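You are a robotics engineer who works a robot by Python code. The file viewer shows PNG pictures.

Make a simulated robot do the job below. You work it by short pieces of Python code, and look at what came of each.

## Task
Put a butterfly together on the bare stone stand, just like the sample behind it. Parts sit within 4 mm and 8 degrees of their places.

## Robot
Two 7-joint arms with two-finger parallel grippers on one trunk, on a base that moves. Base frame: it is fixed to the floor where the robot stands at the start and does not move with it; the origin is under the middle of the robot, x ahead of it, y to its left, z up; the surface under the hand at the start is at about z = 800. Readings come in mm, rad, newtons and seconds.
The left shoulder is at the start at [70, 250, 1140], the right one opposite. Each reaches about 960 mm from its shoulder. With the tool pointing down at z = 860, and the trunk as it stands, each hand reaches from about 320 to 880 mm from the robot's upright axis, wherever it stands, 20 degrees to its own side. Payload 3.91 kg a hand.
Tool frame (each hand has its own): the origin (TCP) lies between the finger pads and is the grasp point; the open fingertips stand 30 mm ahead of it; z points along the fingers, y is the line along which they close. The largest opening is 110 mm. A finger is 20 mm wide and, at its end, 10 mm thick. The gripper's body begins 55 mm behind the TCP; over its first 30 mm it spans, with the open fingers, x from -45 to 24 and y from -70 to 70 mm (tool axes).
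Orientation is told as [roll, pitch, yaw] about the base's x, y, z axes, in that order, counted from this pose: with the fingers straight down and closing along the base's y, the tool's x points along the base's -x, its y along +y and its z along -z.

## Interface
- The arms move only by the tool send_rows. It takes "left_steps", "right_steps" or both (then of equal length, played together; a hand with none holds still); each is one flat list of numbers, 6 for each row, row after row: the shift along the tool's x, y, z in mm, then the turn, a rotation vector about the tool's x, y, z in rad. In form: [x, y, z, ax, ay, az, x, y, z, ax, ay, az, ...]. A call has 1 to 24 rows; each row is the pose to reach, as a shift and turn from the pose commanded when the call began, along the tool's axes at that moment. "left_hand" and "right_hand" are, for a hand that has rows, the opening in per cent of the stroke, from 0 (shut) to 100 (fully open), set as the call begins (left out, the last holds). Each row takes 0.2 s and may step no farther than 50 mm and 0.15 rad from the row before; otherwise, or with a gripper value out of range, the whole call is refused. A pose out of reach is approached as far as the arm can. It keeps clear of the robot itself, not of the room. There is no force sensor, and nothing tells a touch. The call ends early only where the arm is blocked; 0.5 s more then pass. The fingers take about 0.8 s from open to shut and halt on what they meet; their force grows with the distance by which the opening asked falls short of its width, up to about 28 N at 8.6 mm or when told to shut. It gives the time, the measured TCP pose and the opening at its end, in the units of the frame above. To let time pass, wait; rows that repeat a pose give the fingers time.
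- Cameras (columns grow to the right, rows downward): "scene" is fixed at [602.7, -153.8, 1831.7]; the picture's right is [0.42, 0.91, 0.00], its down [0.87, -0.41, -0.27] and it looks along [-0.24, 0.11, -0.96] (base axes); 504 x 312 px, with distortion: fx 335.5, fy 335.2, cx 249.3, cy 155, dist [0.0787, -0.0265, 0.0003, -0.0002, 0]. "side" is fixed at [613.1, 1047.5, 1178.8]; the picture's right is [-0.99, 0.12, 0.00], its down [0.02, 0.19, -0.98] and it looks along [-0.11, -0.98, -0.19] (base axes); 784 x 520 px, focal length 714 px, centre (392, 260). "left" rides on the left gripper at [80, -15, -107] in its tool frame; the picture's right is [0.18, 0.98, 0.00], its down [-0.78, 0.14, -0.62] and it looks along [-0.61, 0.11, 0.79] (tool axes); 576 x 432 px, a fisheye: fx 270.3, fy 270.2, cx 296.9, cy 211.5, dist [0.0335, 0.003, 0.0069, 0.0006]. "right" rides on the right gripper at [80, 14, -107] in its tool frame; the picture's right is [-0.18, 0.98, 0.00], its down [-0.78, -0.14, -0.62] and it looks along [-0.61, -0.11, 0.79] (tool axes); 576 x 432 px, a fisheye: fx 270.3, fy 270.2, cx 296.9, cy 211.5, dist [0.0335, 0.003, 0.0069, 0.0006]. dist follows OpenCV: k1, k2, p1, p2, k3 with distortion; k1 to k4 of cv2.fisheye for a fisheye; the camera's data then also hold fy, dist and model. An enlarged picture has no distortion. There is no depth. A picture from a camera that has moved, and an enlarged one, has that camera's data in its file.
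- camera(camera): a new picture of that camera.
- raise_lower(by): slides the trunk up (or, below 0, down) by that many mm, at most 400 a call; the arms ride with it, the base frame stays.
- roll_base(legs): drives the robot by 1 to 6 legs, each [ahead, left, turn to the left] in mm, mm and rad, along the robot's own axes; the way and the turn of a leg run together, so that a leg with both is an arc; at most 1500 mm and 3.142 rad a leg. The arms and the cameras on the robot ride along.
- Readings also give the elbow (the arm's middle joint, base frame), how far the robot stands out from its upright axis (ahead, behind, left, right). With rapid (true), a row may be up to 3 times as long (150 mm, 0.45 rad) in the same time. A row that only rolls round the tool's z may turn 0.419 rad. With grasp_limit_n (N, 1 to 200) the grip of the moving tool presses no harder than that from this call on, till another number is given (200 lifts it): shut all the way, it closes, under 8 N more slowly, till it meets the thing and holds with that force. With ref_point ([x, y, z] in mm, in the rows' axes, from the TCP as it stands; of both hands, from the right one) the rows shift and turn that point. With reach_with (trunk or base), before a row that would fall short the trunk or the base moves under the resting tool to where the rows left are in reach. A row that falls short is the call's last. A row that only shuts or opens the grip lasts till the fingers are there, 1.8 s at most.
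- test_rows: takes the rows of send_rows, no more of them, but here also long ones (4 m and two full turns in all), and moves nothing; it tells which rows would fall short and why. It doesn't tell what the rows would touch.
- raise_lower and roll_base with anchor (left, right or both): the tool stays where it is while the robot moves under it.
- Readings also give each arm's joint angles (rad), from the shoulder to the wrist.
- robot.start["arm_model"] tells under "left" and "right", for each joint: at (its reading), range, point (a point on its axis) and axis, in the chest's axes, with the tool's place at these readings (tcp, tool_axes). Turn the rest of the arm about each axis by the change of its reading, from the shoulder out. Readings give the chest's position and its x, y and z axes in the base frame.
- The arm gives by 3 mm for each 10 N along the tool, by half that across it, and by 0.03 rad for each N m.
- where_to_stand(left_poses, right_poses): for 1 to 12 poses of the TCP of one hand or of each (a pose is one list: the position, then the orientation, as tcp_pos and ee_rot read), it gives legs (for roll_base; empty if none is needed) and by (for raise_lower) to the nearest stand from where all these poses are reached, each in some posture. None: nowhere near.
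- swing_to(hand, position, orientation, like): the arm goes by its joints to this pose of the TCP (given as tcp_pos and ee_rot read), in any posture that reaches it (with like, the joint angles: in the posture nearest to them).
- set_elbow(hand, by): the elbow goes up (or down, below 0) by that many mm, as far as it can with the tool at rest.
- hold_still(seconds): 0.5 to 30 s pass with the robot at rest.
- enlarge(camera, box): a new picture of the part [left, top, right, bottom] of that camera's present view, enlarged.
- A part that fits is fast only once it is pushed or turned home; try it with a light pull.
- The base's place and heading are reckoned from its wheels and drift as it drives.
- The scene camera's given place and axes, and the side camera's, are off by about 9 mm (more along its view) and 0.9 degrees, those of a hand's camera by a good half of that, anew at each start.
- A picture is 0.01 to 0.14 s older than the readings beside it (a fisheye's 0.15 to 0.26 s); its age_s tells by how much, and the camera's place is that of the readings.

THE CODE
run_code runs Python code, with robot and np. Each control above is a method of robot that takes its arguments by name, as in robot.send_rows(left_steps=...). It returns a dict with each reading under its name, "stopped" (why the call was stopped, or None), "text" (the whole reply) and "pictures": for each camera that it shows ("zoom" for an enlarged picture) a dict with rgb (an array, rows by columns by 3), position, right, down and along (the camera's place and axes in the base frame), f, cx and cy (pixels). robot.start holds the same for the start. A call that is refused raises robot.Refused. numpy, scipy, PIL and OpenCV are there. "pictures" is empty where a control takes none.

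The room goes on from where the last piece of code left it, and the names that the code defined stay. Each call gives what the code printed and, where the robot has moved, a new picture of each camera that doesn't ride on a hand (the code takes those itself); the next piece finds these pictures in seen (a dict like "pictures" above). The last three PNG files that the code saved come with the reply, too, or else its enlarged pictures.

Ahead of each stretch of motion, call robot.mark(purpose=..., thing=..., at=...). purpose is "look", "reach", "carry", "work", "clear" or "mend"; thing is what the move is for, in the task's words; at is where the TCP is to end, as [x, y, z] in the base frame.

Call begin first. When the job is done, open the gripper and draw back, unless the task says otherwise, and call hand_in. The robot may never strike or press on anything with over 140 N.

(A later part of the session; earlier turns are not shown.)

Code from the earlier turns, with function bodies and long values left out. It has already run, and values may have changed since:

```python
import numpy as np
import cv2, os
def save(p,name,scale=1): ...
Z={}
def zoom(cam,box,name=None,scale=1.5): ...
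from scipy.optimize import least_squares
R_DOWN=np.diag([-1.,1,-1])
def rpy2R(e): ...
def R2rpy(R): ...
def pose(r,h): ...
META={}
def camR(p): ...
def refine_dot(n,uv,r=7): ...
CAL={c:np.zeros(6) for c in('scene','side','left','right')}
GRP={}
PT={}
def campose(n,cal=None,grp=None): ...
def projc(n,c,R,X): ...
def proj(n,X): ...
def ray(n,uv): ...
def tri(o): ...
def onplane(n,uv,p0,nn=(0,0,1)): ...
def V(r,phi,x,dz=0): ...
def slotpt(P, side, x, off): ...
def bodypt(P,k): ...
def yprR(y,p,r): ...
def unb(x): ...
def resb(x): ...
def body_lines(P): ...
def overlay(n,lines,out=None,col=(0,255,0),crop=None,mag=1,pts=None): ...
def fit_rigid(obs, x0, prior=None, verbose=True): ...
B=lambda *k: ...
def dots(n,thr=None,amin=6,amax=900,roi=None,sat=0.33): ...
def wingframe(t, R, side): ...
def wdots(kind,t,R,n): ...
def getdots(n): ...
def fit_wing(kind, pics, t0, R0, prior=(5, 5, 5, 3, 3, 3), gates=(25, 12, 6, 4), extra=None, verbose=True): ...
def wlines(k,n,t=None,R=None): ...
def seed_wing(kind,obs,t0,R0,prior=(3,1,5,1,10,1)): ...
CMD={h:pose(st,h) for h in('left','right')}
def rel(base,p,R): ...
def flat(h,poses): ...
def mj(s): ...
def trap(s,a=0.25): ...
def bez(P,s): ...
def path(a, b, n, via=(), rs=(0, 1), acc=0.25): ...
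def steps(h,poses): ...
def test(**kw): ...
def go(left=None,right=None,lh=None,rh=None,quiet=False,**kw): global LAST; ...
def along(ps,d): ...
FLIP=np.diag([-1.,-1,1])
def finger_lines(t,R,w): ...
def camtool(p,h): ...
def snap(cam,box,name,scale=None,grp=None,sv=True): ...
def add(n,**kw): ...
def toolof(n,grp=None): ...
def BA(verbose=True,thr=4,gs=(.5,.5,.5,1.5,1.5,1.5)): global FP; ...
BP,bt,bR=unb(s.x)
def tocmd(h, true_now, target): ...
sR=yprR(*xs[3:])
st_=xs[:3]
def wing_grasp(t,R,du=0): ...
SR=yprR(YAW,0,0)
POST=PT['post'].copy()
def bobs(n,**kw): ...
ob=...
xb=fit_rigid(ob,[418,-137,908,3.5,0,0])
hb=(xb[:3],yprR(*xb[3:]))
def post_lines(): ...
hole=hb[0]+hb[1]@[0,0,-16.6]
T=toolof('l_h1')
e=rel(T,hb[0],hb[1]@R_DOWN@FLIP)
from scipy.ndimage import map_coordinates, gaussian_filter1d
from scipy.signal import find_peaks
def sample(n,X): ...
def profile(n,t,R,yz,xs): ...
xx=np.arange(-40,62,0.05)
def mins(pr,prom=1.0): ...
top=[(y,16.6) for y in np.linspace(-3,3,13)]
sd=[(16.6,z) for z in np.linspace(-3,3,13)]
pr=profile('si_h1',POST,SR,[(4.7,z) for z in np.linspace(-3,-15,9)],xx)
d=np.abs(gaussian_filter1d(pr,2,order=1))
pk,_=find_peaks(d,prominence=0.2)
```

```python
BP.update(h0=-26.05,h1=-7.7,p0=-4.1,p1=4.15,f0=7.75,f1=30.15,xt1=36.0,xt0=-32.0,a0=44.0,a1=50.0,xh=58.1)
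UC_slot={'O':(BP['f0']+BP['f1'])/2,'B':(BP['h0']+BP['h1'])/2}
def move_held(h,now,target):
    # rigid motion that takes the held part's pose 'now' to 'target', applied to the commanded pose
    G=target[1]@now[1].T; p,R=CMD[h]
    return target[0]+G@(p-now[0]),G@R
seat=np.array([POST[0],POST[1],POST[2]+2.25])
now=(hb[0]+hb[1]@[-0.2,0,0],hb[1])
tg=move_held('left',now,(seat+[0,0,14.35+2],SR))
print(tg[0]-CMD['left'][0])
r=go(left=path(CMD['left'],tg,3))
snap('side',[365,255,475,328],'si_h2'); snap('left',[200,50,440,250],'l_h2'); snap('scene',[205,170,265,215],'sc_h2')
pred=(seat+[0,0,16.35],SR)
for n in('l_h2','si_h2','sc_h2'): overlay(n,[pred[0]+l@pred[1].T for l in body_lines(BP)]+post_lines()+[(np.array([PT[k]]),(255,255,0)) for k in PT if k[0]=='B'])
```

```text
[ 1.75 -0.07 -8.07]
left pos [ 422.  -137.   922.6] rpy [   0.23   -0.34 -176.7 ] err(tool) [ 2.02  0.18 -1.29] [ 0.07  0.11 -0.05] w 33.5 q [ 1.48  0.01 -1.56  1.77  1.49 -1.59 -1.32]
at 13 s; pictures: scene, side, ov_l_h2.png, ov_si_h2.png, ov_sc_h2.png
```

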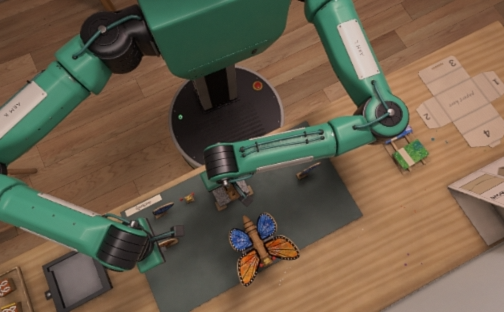

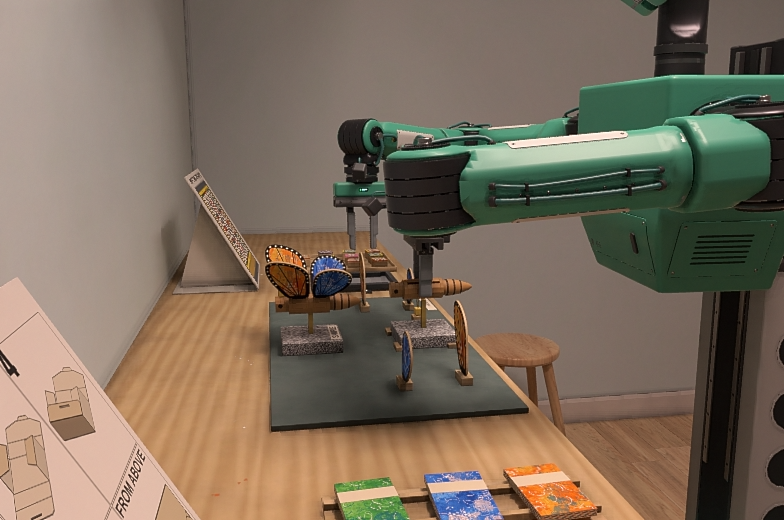

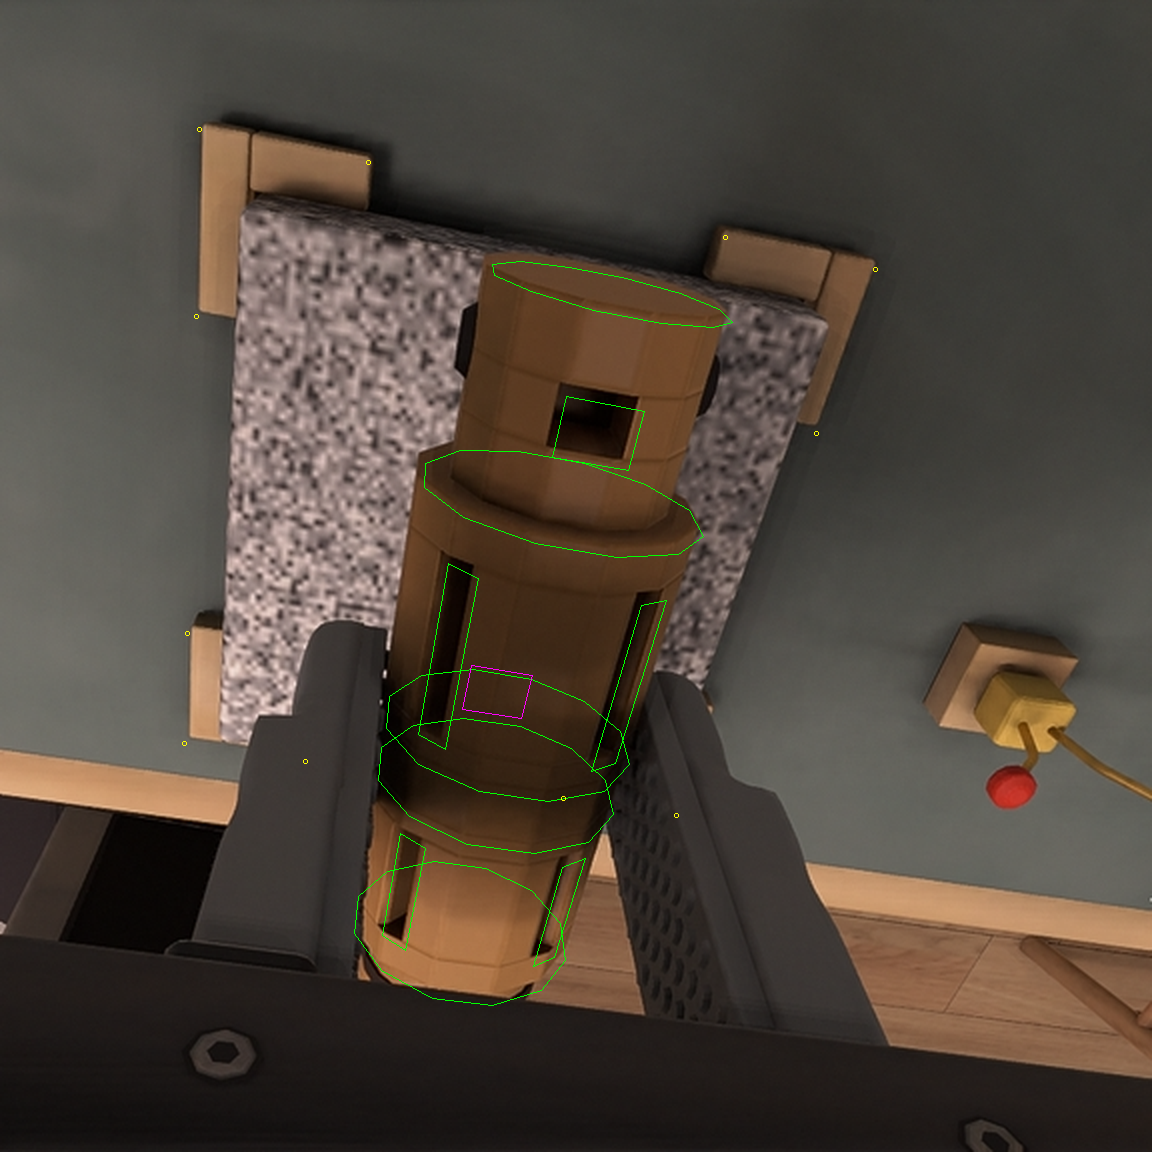

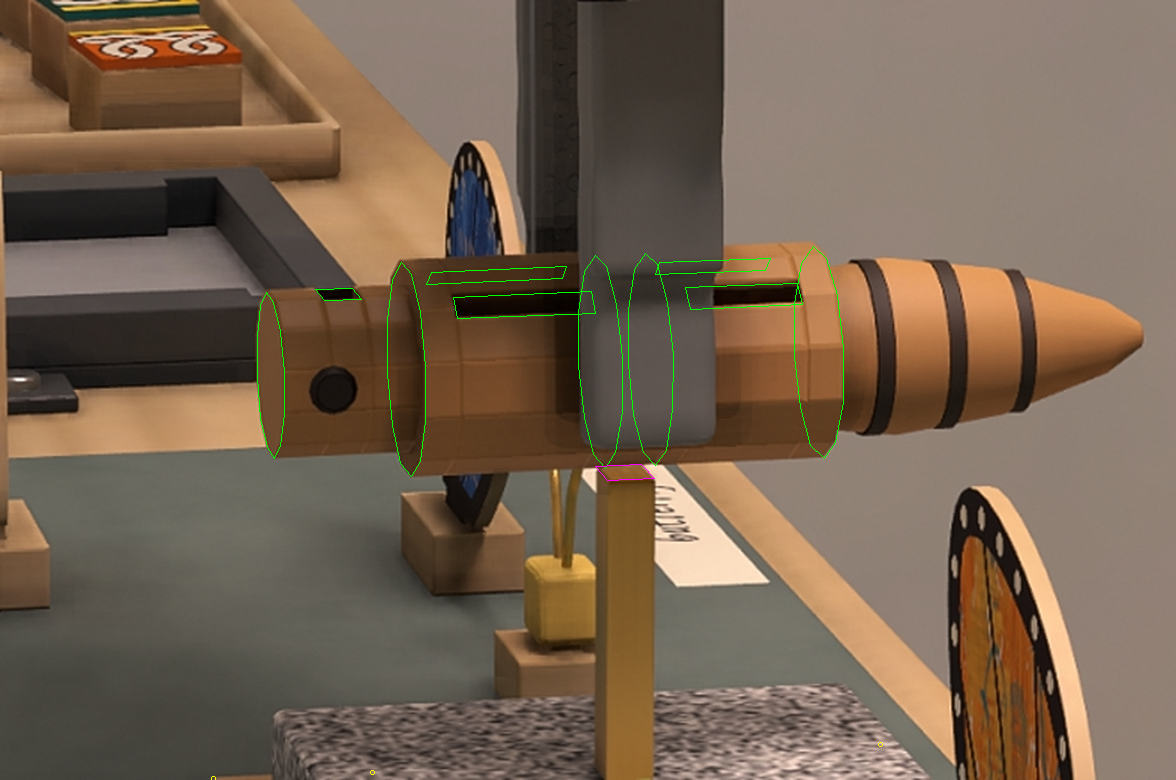

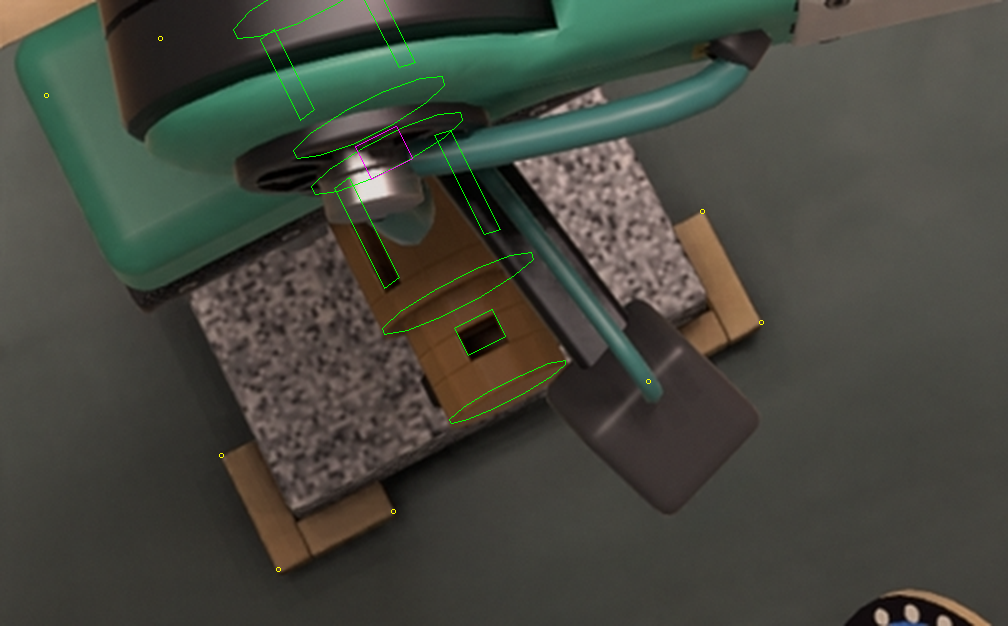

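```python
def register(obs,gs=(1,1,1,3,3,3),verbose=True):
    # obs: (pic, world point, uv), all of one hand-camera pose
    g=META[obs[0][0]]['grp']
    def r(x):
        G=dict(GRP);G[g]=x
        return np.concatenate([(projc(n,*campose(n,CAL,G),X)[0]-uv)/1.3 for n,X,uv in obs]+[x/np.array(gs)])
    s=least_squares(r,np.zeros(6),loss='soft_l1',f_scale=1.5); GRP[g]=s.x
    if verbose: print('reg',s.x,(s.fun[:-6].reshape(-1,2)*1.3).round(1).tolist())
def wobs(n,**kw): return [(n,PT[k],uv) for k,uv in kw.items()]
register(wobs('l_h2',B3=(204,124),B3b=(372,155),B3c=(199,311),B2c=(192,627),B2=(189,737),B4=(875,260),B4b=(724,227),B4c=(817,423),ballL=(1011,787)))
ob=bobs('l_h2',AHL=(558,383),AHR=(638,397),ATR=(625,458),ATL=(547,445),LF2=(474,565),LF1=(442,548),RF2=(636,594),RF1=(660,590),RF3=(591,759),LH3=(403,939),LH4=(378,925),RH3=(531,956))
ob+=bobs('sc_h2',AHL=(507,338),AHR=(470,358),ATR=(456,330),ATL=(493,312),RF2=(400,281),RF1=(386,291))
ob+=bobs('si_h2',LF2=(454,296),LF1=(458,319),LH3=(800,281),LH4=(803,303),T_xt1_75=(425,364),T_xt1_105=(426,418),T_xt0_75=(843,347),T_xt0_105=(843,401),T_xt1_165=(413,477),T_xt0_165=(825,457))
xb=fit_rigid(ob,[418,-137,898,3.5,0,0]); hb=(xb[:3],yprR(*xb[3:]))
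print('hole-post',hb[0]+hb[1]@[0,0,-16.6]-POST)
print('si_h2',mins(profile('si_h2',*hb,sd,xx),1.5))
```

```text
reg [-0.88  0.18  2.41 -0.16  0.82 -3.51] [[-1.0, -0.6], [-1.2, 1.2], [0.7, -1.1], [-0.5, -0.6], [-0.2, -0.6], [-0.1, 0.2], [1.6, 2.3], [-0.5, 0.8], [1.6, -0.7]]
fit [ 418.35 -135.95  899.4     3.22    0.12   -0.58] res [[4.5, -0.0], [2.2, 0.9], [-0.6, -0.7], [2.0, -1.7], [1.6, -1.1], [3.8, 1.8], [1.2, -2.1], [2.5, -2.5], [-3.0, -0.4], [-0.3, -1.2], [2.3, -2.5], [-1.1, -0.9], [2.0, -2.5], [1.4, -3.6], [1.9, -2.8], [2.5, -3.6], [2.5, -5.0], [1.6, -5.0], [0.6, -0.3], [0.6, -1.7], [-0.8, 0.4], [1.0, -0.2], [1.7, 0.7], [0.7, 1.3], [2.4, -0.3], [1.7, -0.2], [-0.4, -2.6], [1.0, -1.4]]
hole-post [-0.12  0.52  2.67]
si_h2 [-37.65, -32.05, -29.4, -26.1, -16.55, -14.75, -11.15, -1.8, 9.25, 11.55, 14.85, 16.6, 19.2, 30.35, 33.55, 36.7, 40.4, 42.1, 44.55, 47.8, 54.2, 58.75]
at 13 s; pictures: none, as the robot has not moved
```

```python
def shift(ps,d): return (ps[0]+np.array(d,float),ps[1])
robot.mark(purpose='work',thing='press the butterfly body onto the post',at=[float(v) for v in CMD['left'][0]-[0,0,17]])
r=go(left=path(CMD['left'],shift(CMD['left'],[0,-0.1,-7]),3))
snap('side',[365,255,475,328],'si_h3')
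pred=(seat+[0,0,16.7-7],SR)
for n in('si_h3',): overlay(n,[pred[0]+l@pred[1].T for l in body_lines(BP)]+post_lines())
```

```text
left pos [ 421.2 -137.4  916.7] rpy [   0.23   -0.4  -176.64] err(tool) [ 1.2   0.44 -2.38] [ 0.07  0.06 -0.11] w 33.5 q [ 1.47  0.01 -1.57  1.77  1.48 -1.58 -1.32]
at 14 s; pictures: scene, side, si_h3.png, ov_si_h3.png
```

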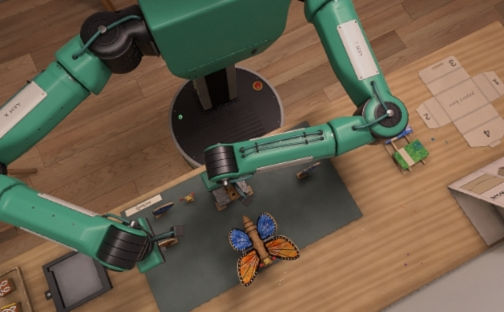

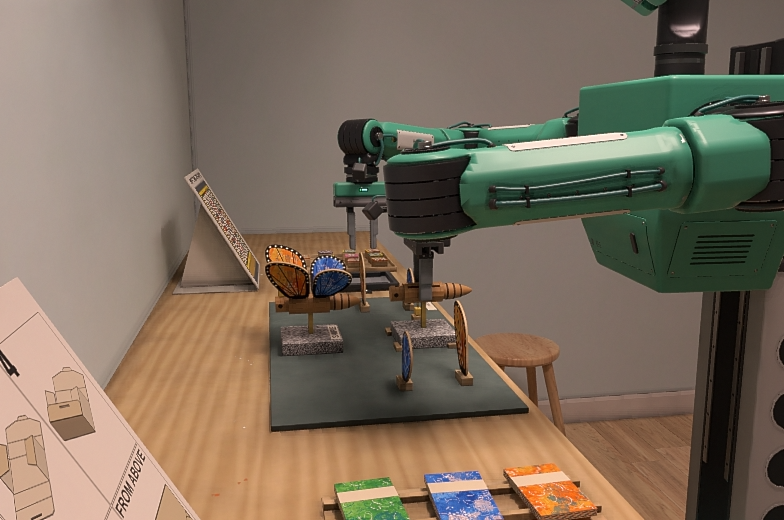

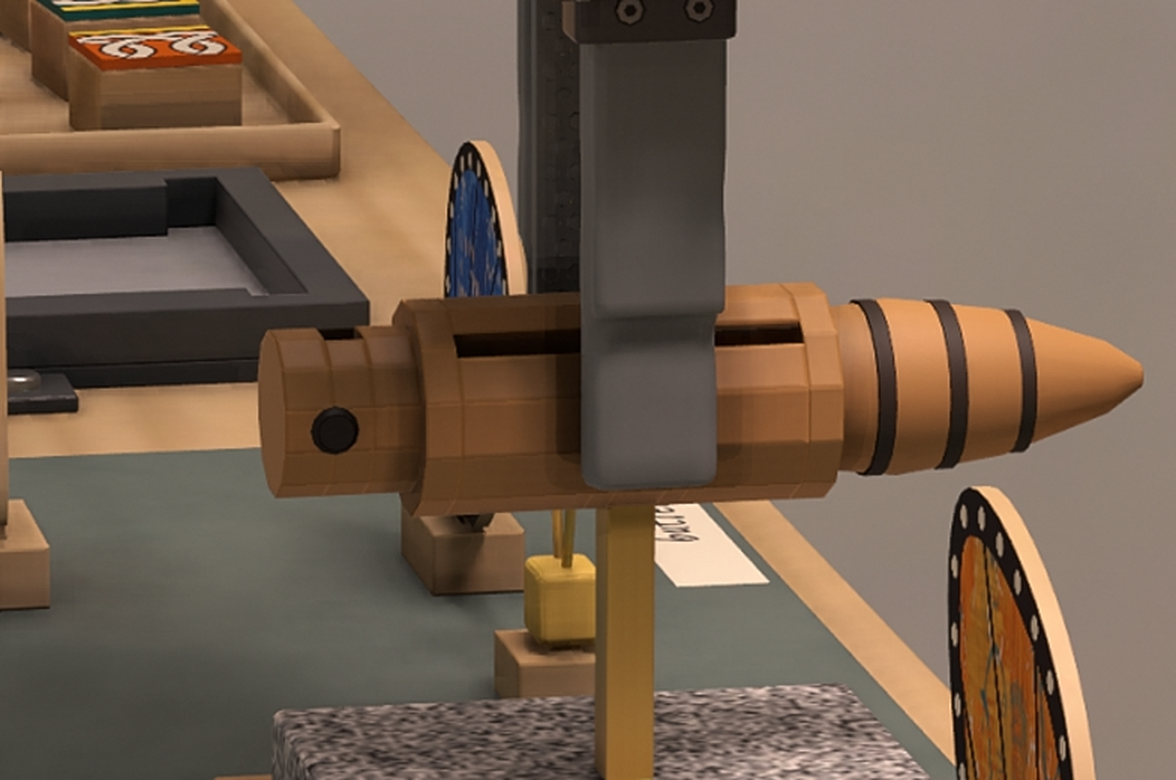

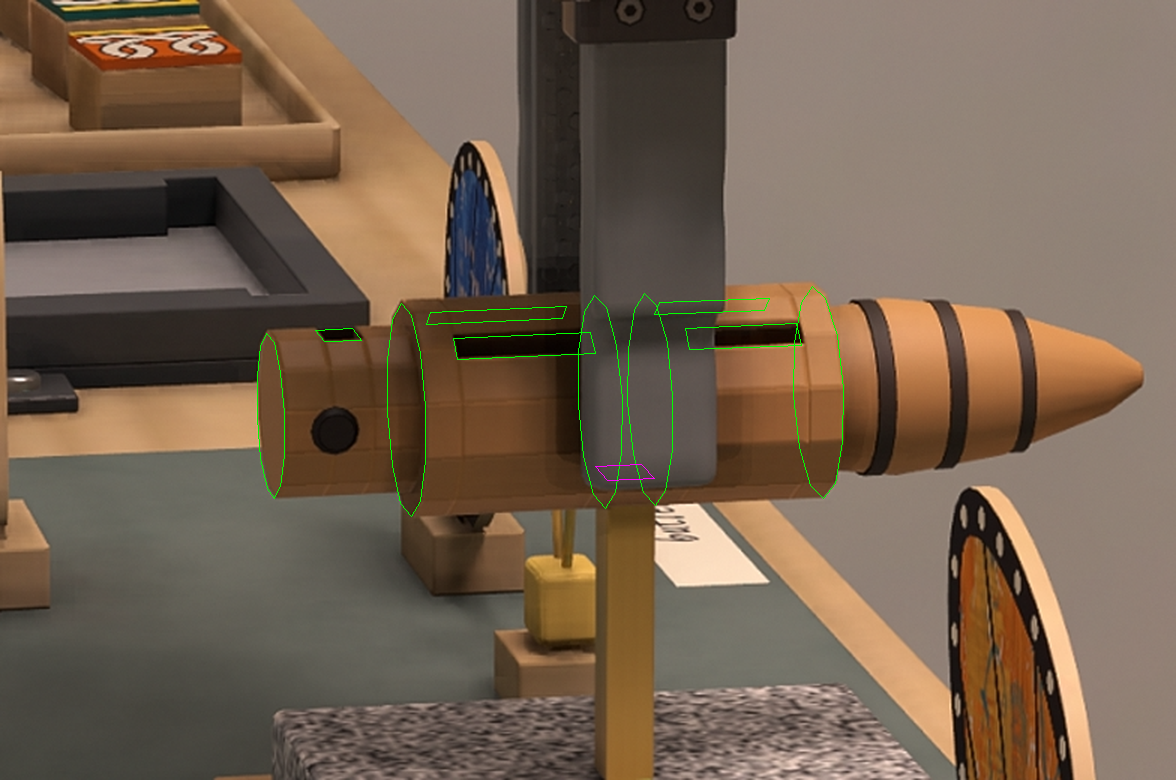

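```python
c_seat=shift(CMD['left'],[0,0,-9.8])
P=path(CMD['left'],shift(c_seat,[0,0,-4]),5)
r=go(left=P)
snap('side',[365,255,475,328],'si_h4',sv=False); snap('left',[200,50,440,250],'l_h4',sv=False)
pred=(seat,SR)
for n in('si_h4','l_h4'): overlay(n,[pred[0]+l@pred[1].T for l in body_lines(BP)]+post_lines())
```

```text
left pos [ 421.  -137.   905.7] rpy [   0.29   -0.17 -176.7 ] err(tool) [ 1.    0.04 -5.18] [ 0.02  0.29 -0.05] w 33.5 q [ 1.46  0.01 -1.59  1.77  1.46 -1.57 -1.32]
at 15 s; pictures: scene, side, ov_si_h4.png, ov_l_h4.png
```

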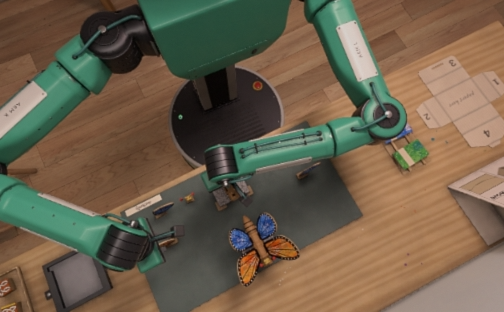

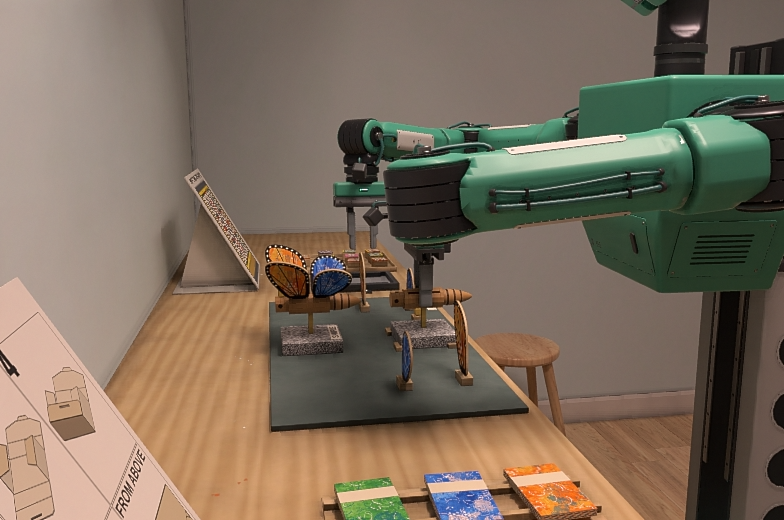

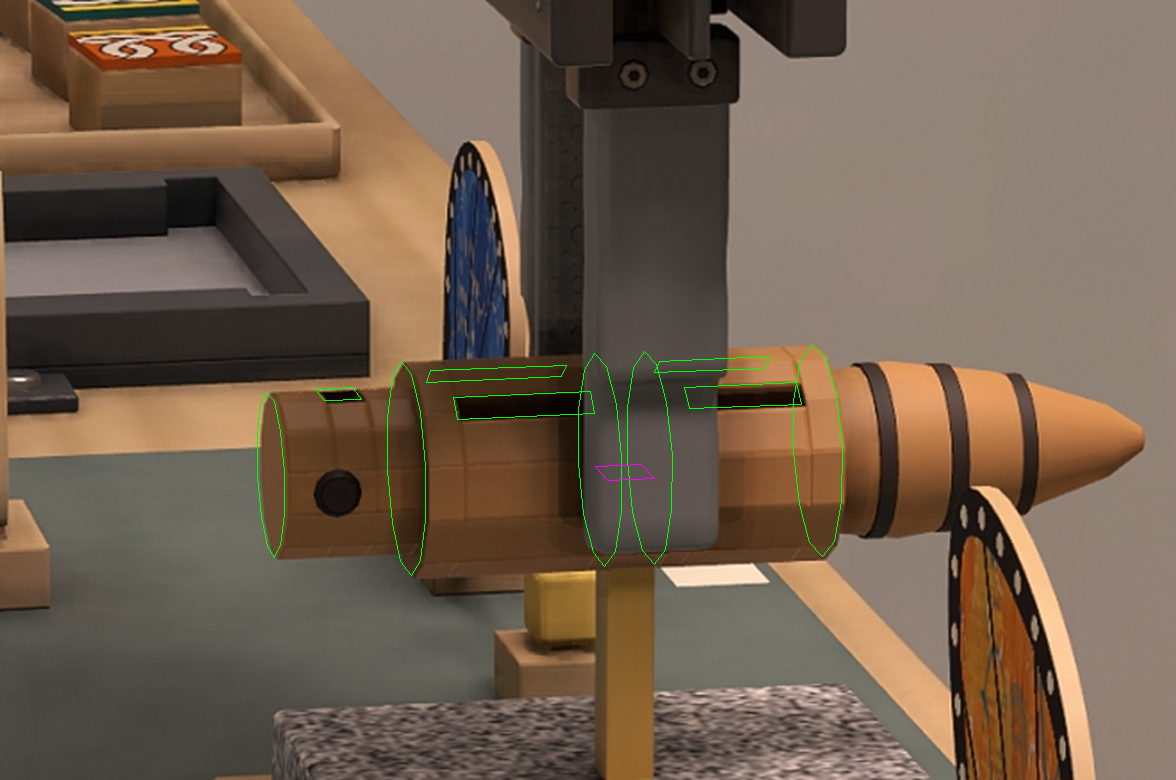

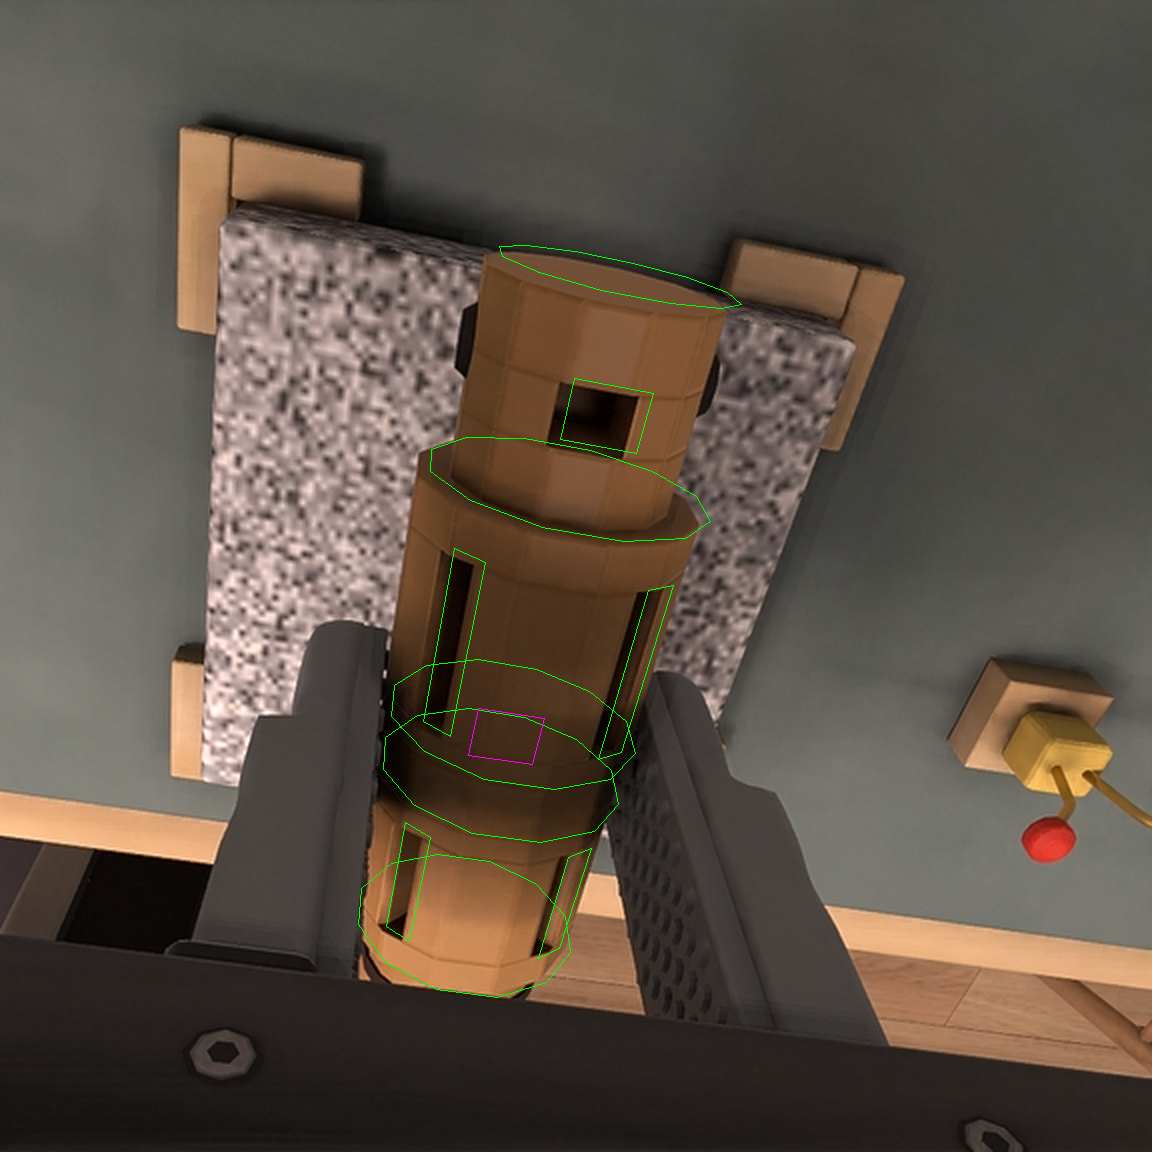

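```python
def imshift(a,b,box):
    s=META[a]['s']; x0,y0,x1,y1=[int(v/s) for v in box]
    A=Z[a]['rgb'][y0:y1,x0:x1].astype(np.float32).mean(2); Bm=Z[b]['rgb'][y0:y1,x0:x1].astype(np.float32).mean(2)
    W=np.eye(2,3,dtype=np.float32)
    try: _,W=cv2.findTransformECC(A,Bm,W,cv2.MOTION_TRANSLATION,(3,100,1e-5),None,5)
    except Exception as e: return None
    return W[:,2]*s
r=go(left=path(CMD['left'],shift(c_seat,[0,0,1.0]),2))
snap('side',[365,255,475,328],'si_h5',sv=False)
print('body px',imshift('si_h4','si_h5',(290,380,560,560)),'stone px',imshift('si_h4','si_h5',(260,690,580,770)),'hand px',imshift('si_h4','si_h5',(560,20,760,140)))
overlay('si_h5',[pred[0]+l@pred[1].T for l in body_lines(BP)]+post_lines())
```

```text
left pos [ 418.8 -136.7  905.4] rpy [   0.29   -0.23 -176.7 ] err(tool) [-1.14 -0.41  0.14] [ 0.02  0.23 -0.05] w 33.5 q [ 1.46  0.01 -1.58  1.77  1.46 -1.57 -1.32]
body px [ 0.8  -4.19] stone px [0.75 0.07] hand px [ 0.47 -4.46]
at 15 s; pictures: scene, side, ov_si_h5.png
```

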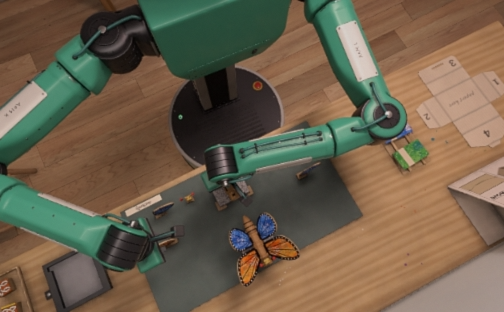

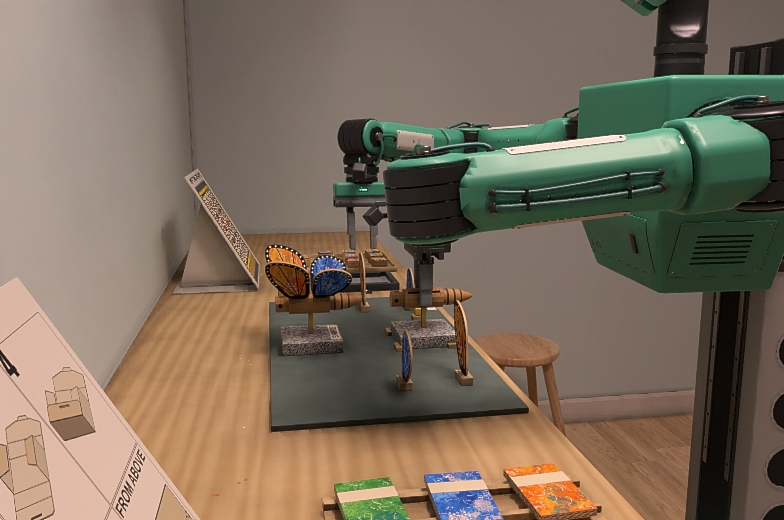

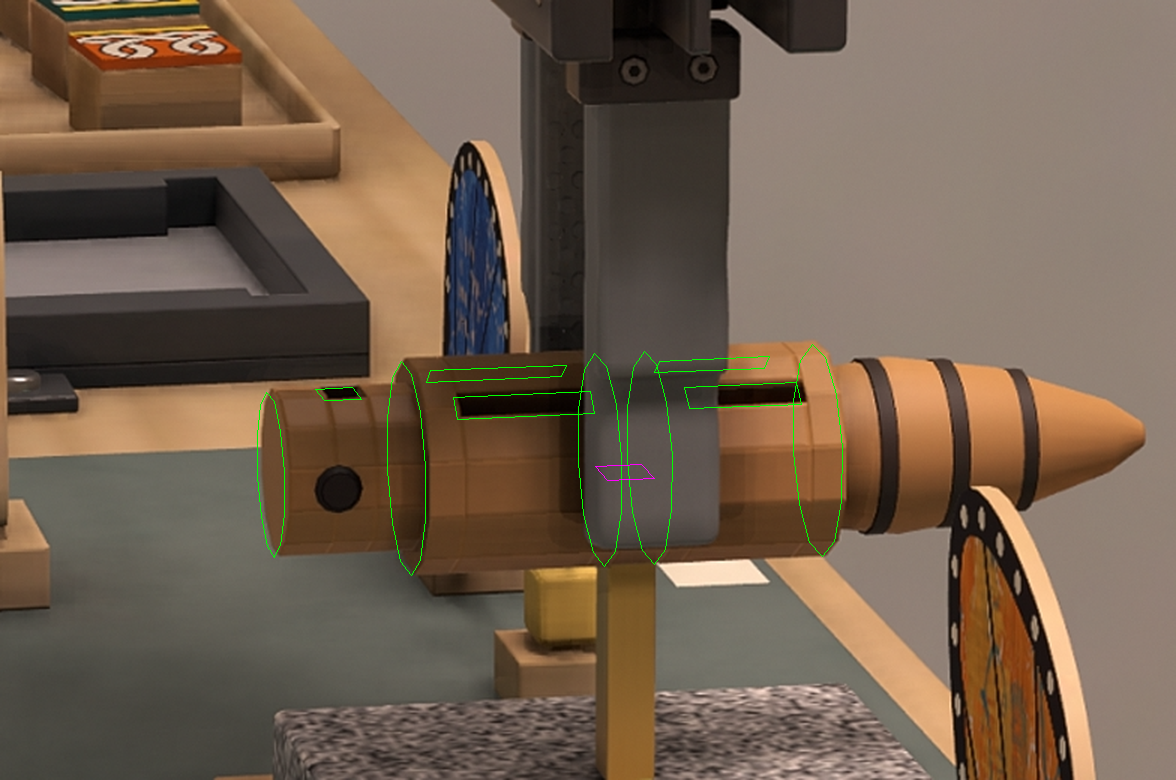

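```python
r=go(left=path(CMD['left'],shift(c_seat,[0,0,2.5]),1))
snap('side',[365,255,475,328],'si_h6',sv=False)
print('body px',imshift('si_h5','si_h6',(290,380,560,560)),'stone px',imshift('si_h5','si_h6',(260,690,580,770)),'hand px',imshift('si_h5','si_h6',(560,20,760,140)))
overlay('si_h6',[pred[0]+l@pred[1].T for l in body_lines(BP)]+post_lines())
```

```text
left pos [ 419.6 -137.3  909.3] rpy [   0.4    -0.23 -176.7 ] err(tool) [-0.39  0.25 -2.27] [-0.1   0.23 -0.05] w 33.5 q [ 1.46  0.01 -1.58  1.77  1.46 -1.57 -1.32]
body px [  2.14 -12.8 ] stone px [2.09 0.37] hand px [  2.33 -12.96]
at 16 s; pictures: scene, side, ov_si_h6.png
```

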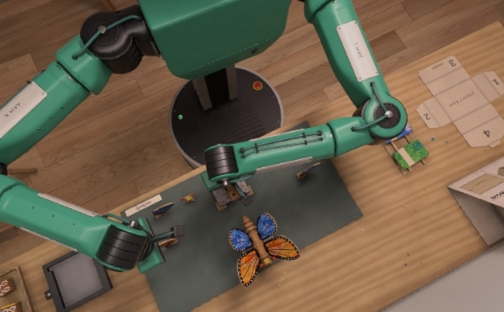

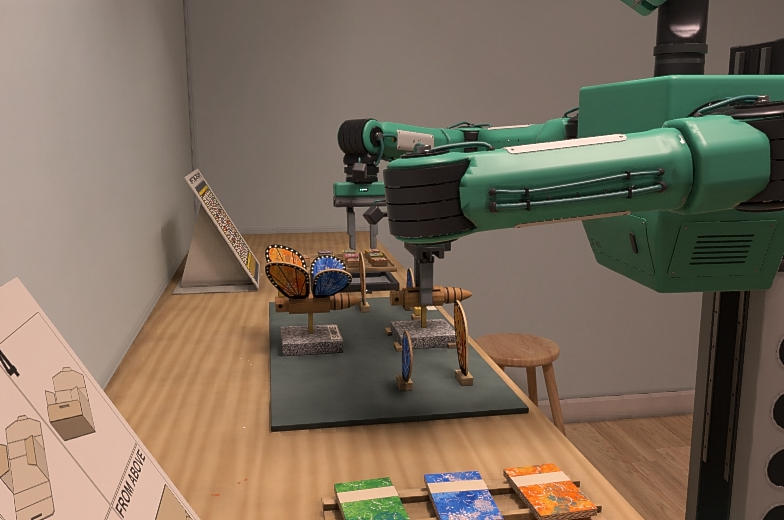

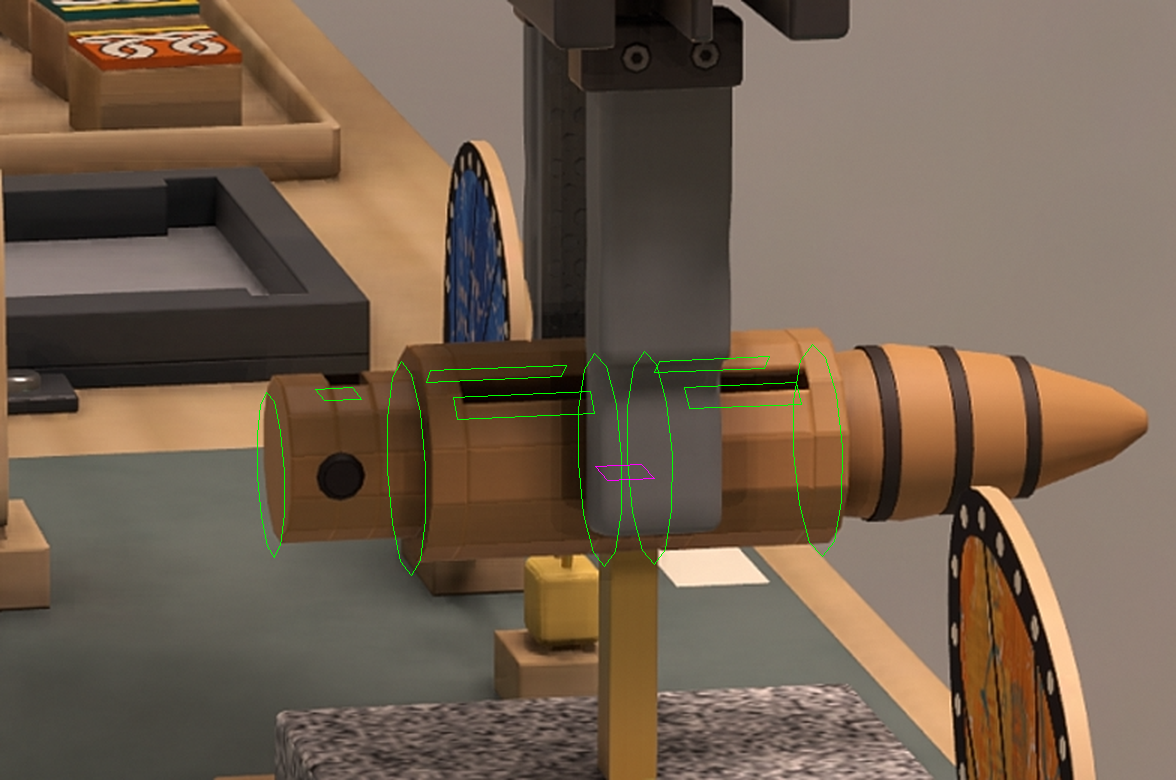

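```python
r=go(left=path(CMD['left'],shift(c_seat,[0.2,0,-0.3]),2))
snap('side',[365,255,475,328],'si_h7',sv=False)
print('body px vs pressed',imshift('si_h4','si_h7',(290,380,560,560)),'stone px',imshift('si_h4','si_h7',(260,690,580,770)))
r=go(left=path(CMD['left'],shift(c_seat,[0.2,0,-7.5]),3))
snap('side',[365,255,475,328],'si_h8',sv=False)
print('body px vs pressed',imshift('si_h4','si_h8',(290,380,560,560)),'stone px',imshift('si_h4','si_h8',(260,690,580,770)),'hand px',imshift('si_h4','si_h8',(560,20,760,140)))
overlay('si_h8',[pred[0]+l@pred[1].T for l in body_lines(BP)]+post_lines())
```

```text
left pos [ 420.7 -137.9  903.8] rpy [   0.29   -0.23 -176.7 ] err(tool) [0.49 0.88 0.43] [ 0.02  0.23 -0.05] w 33.5 q [ 1.46  0.01 -1.58  1.77  1.46 -1.57 -1.32]
body px vs pressed [ 3.15 -4.09] stone px [2.9  0.43]
left pos [ 418.3 -137.5  905.3] rpy [   0.34   -0.11 -176.76] err(tool) [-1.95  0.39 -8.25] [-0.04  0.34  0.01] w 33.5 q [ 1.46  0.01 -1.58  1.77  1.45 -1.57 -1.32]
body px vs pressed [3.34 0.72] stone px [2.95 0.48] hand px [4.35 1.81]
at 18 s; pictures: scene, side, ov_si_h8.png
```

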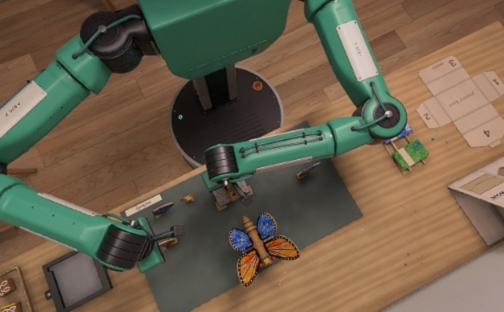

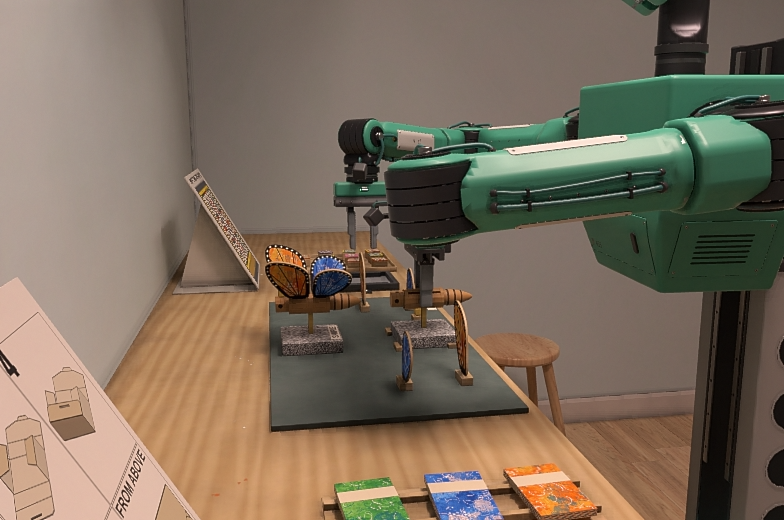

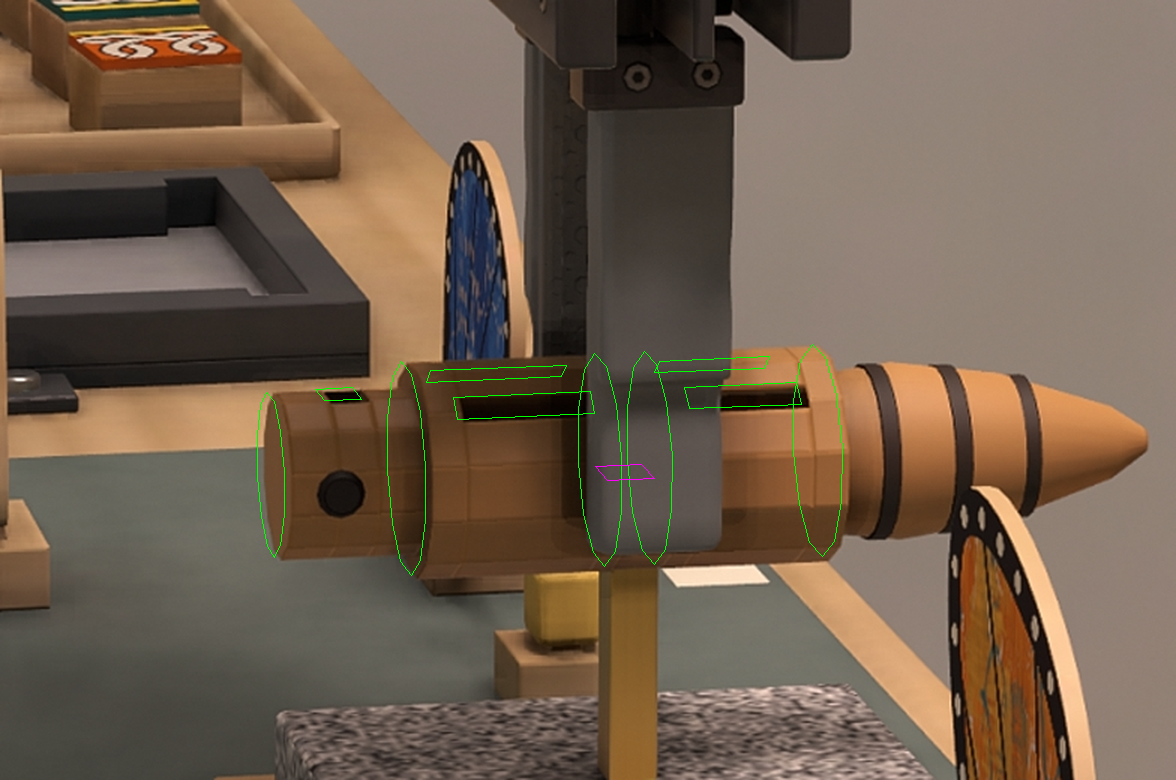

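```python
p=robot.camera(camera='right')['pictures']['right']; save(p,'R.png',2)
snap('right',[190,50,370,240],'r_ro1')
overlay('r_ro1',wlines('RO','r_ro1')+finger_lines(*META['r_ro1']['tool'],30.3)+[(np.array([PT[k]]),(255,255,0)) for k in PT if k[:2]=='RO'])
e=rel(CMD['right'],*META['r_ro1']['tool']); print(e[:3],np.degrees(e[3:]))
```

```text
[ 0.99  0.6  -0.62] [-0.12  0.03 -0.09]
at 18 s; pictures: R.png, r_ro1.png, ov_r_ro1.png
```

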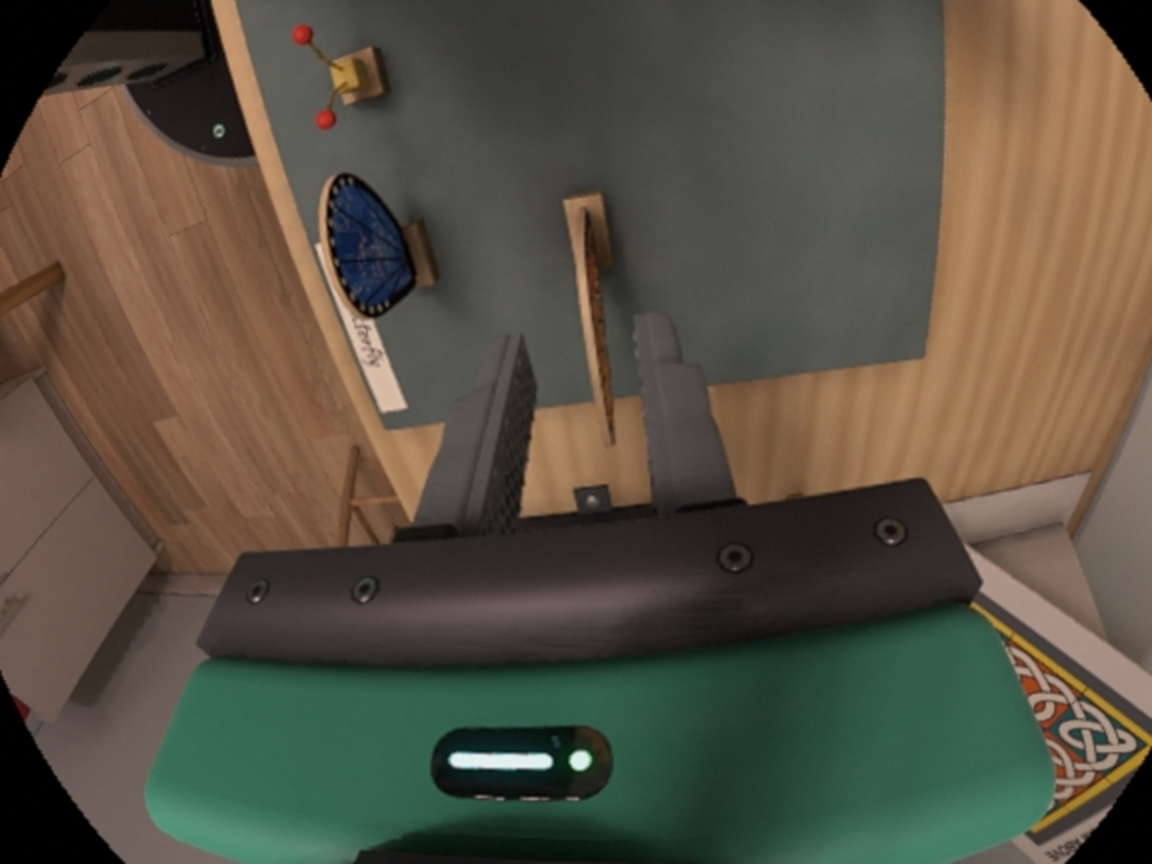

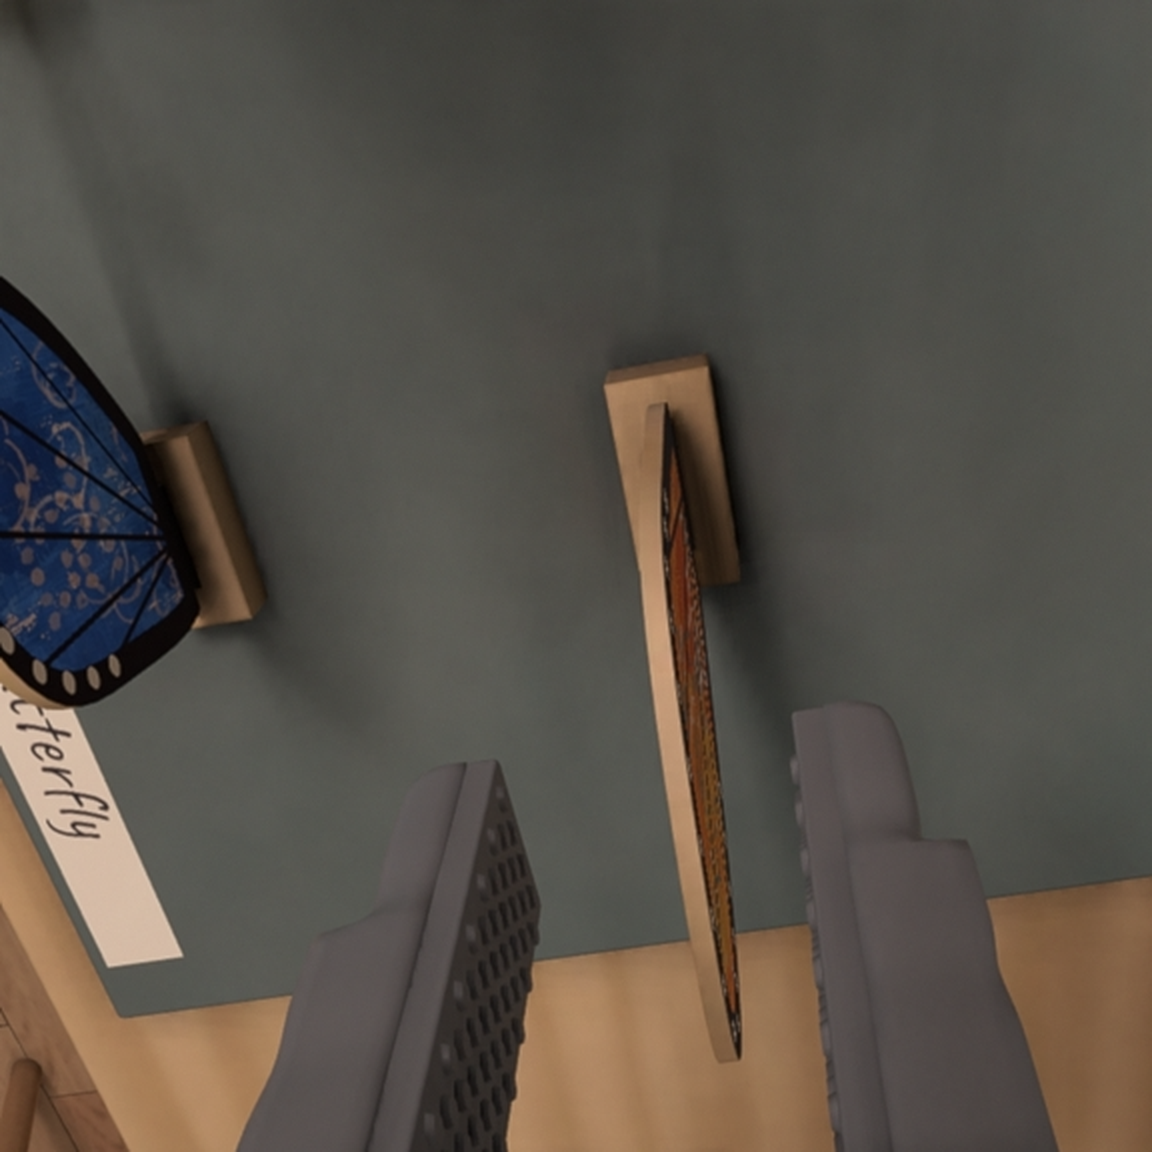

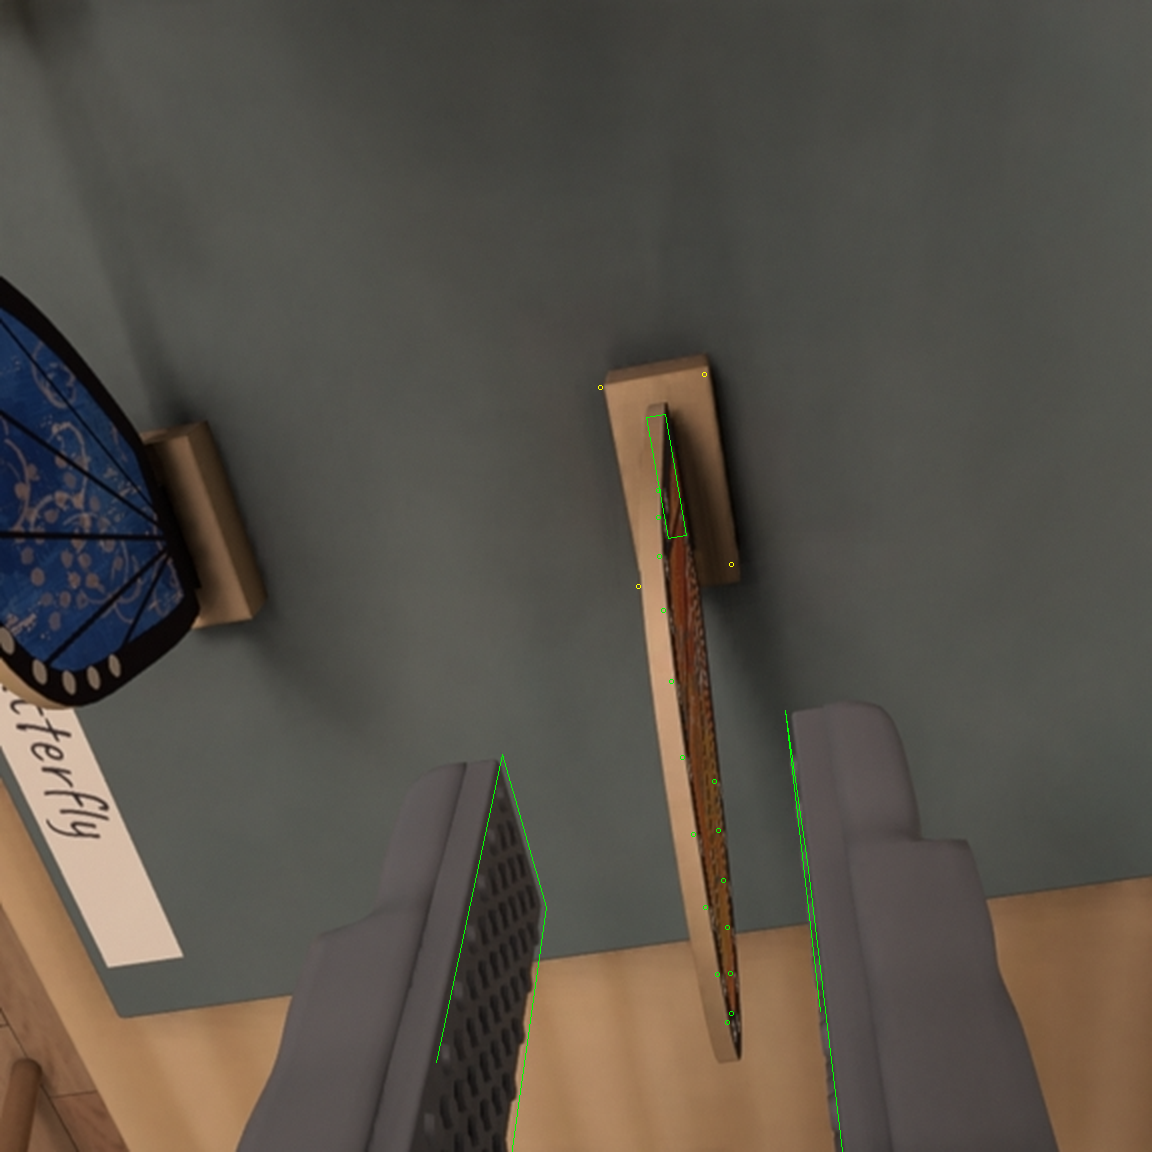

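```python
snap('right',[140,80,230,170],'r_rb0')
snap('right',[135,5,210,75],'r_an0')
snap('side',[385,290,440,326],'si_an0')
```

```text
at 18 s; pictures: r_rb0.png, r_an0.png, si_an0.png
```

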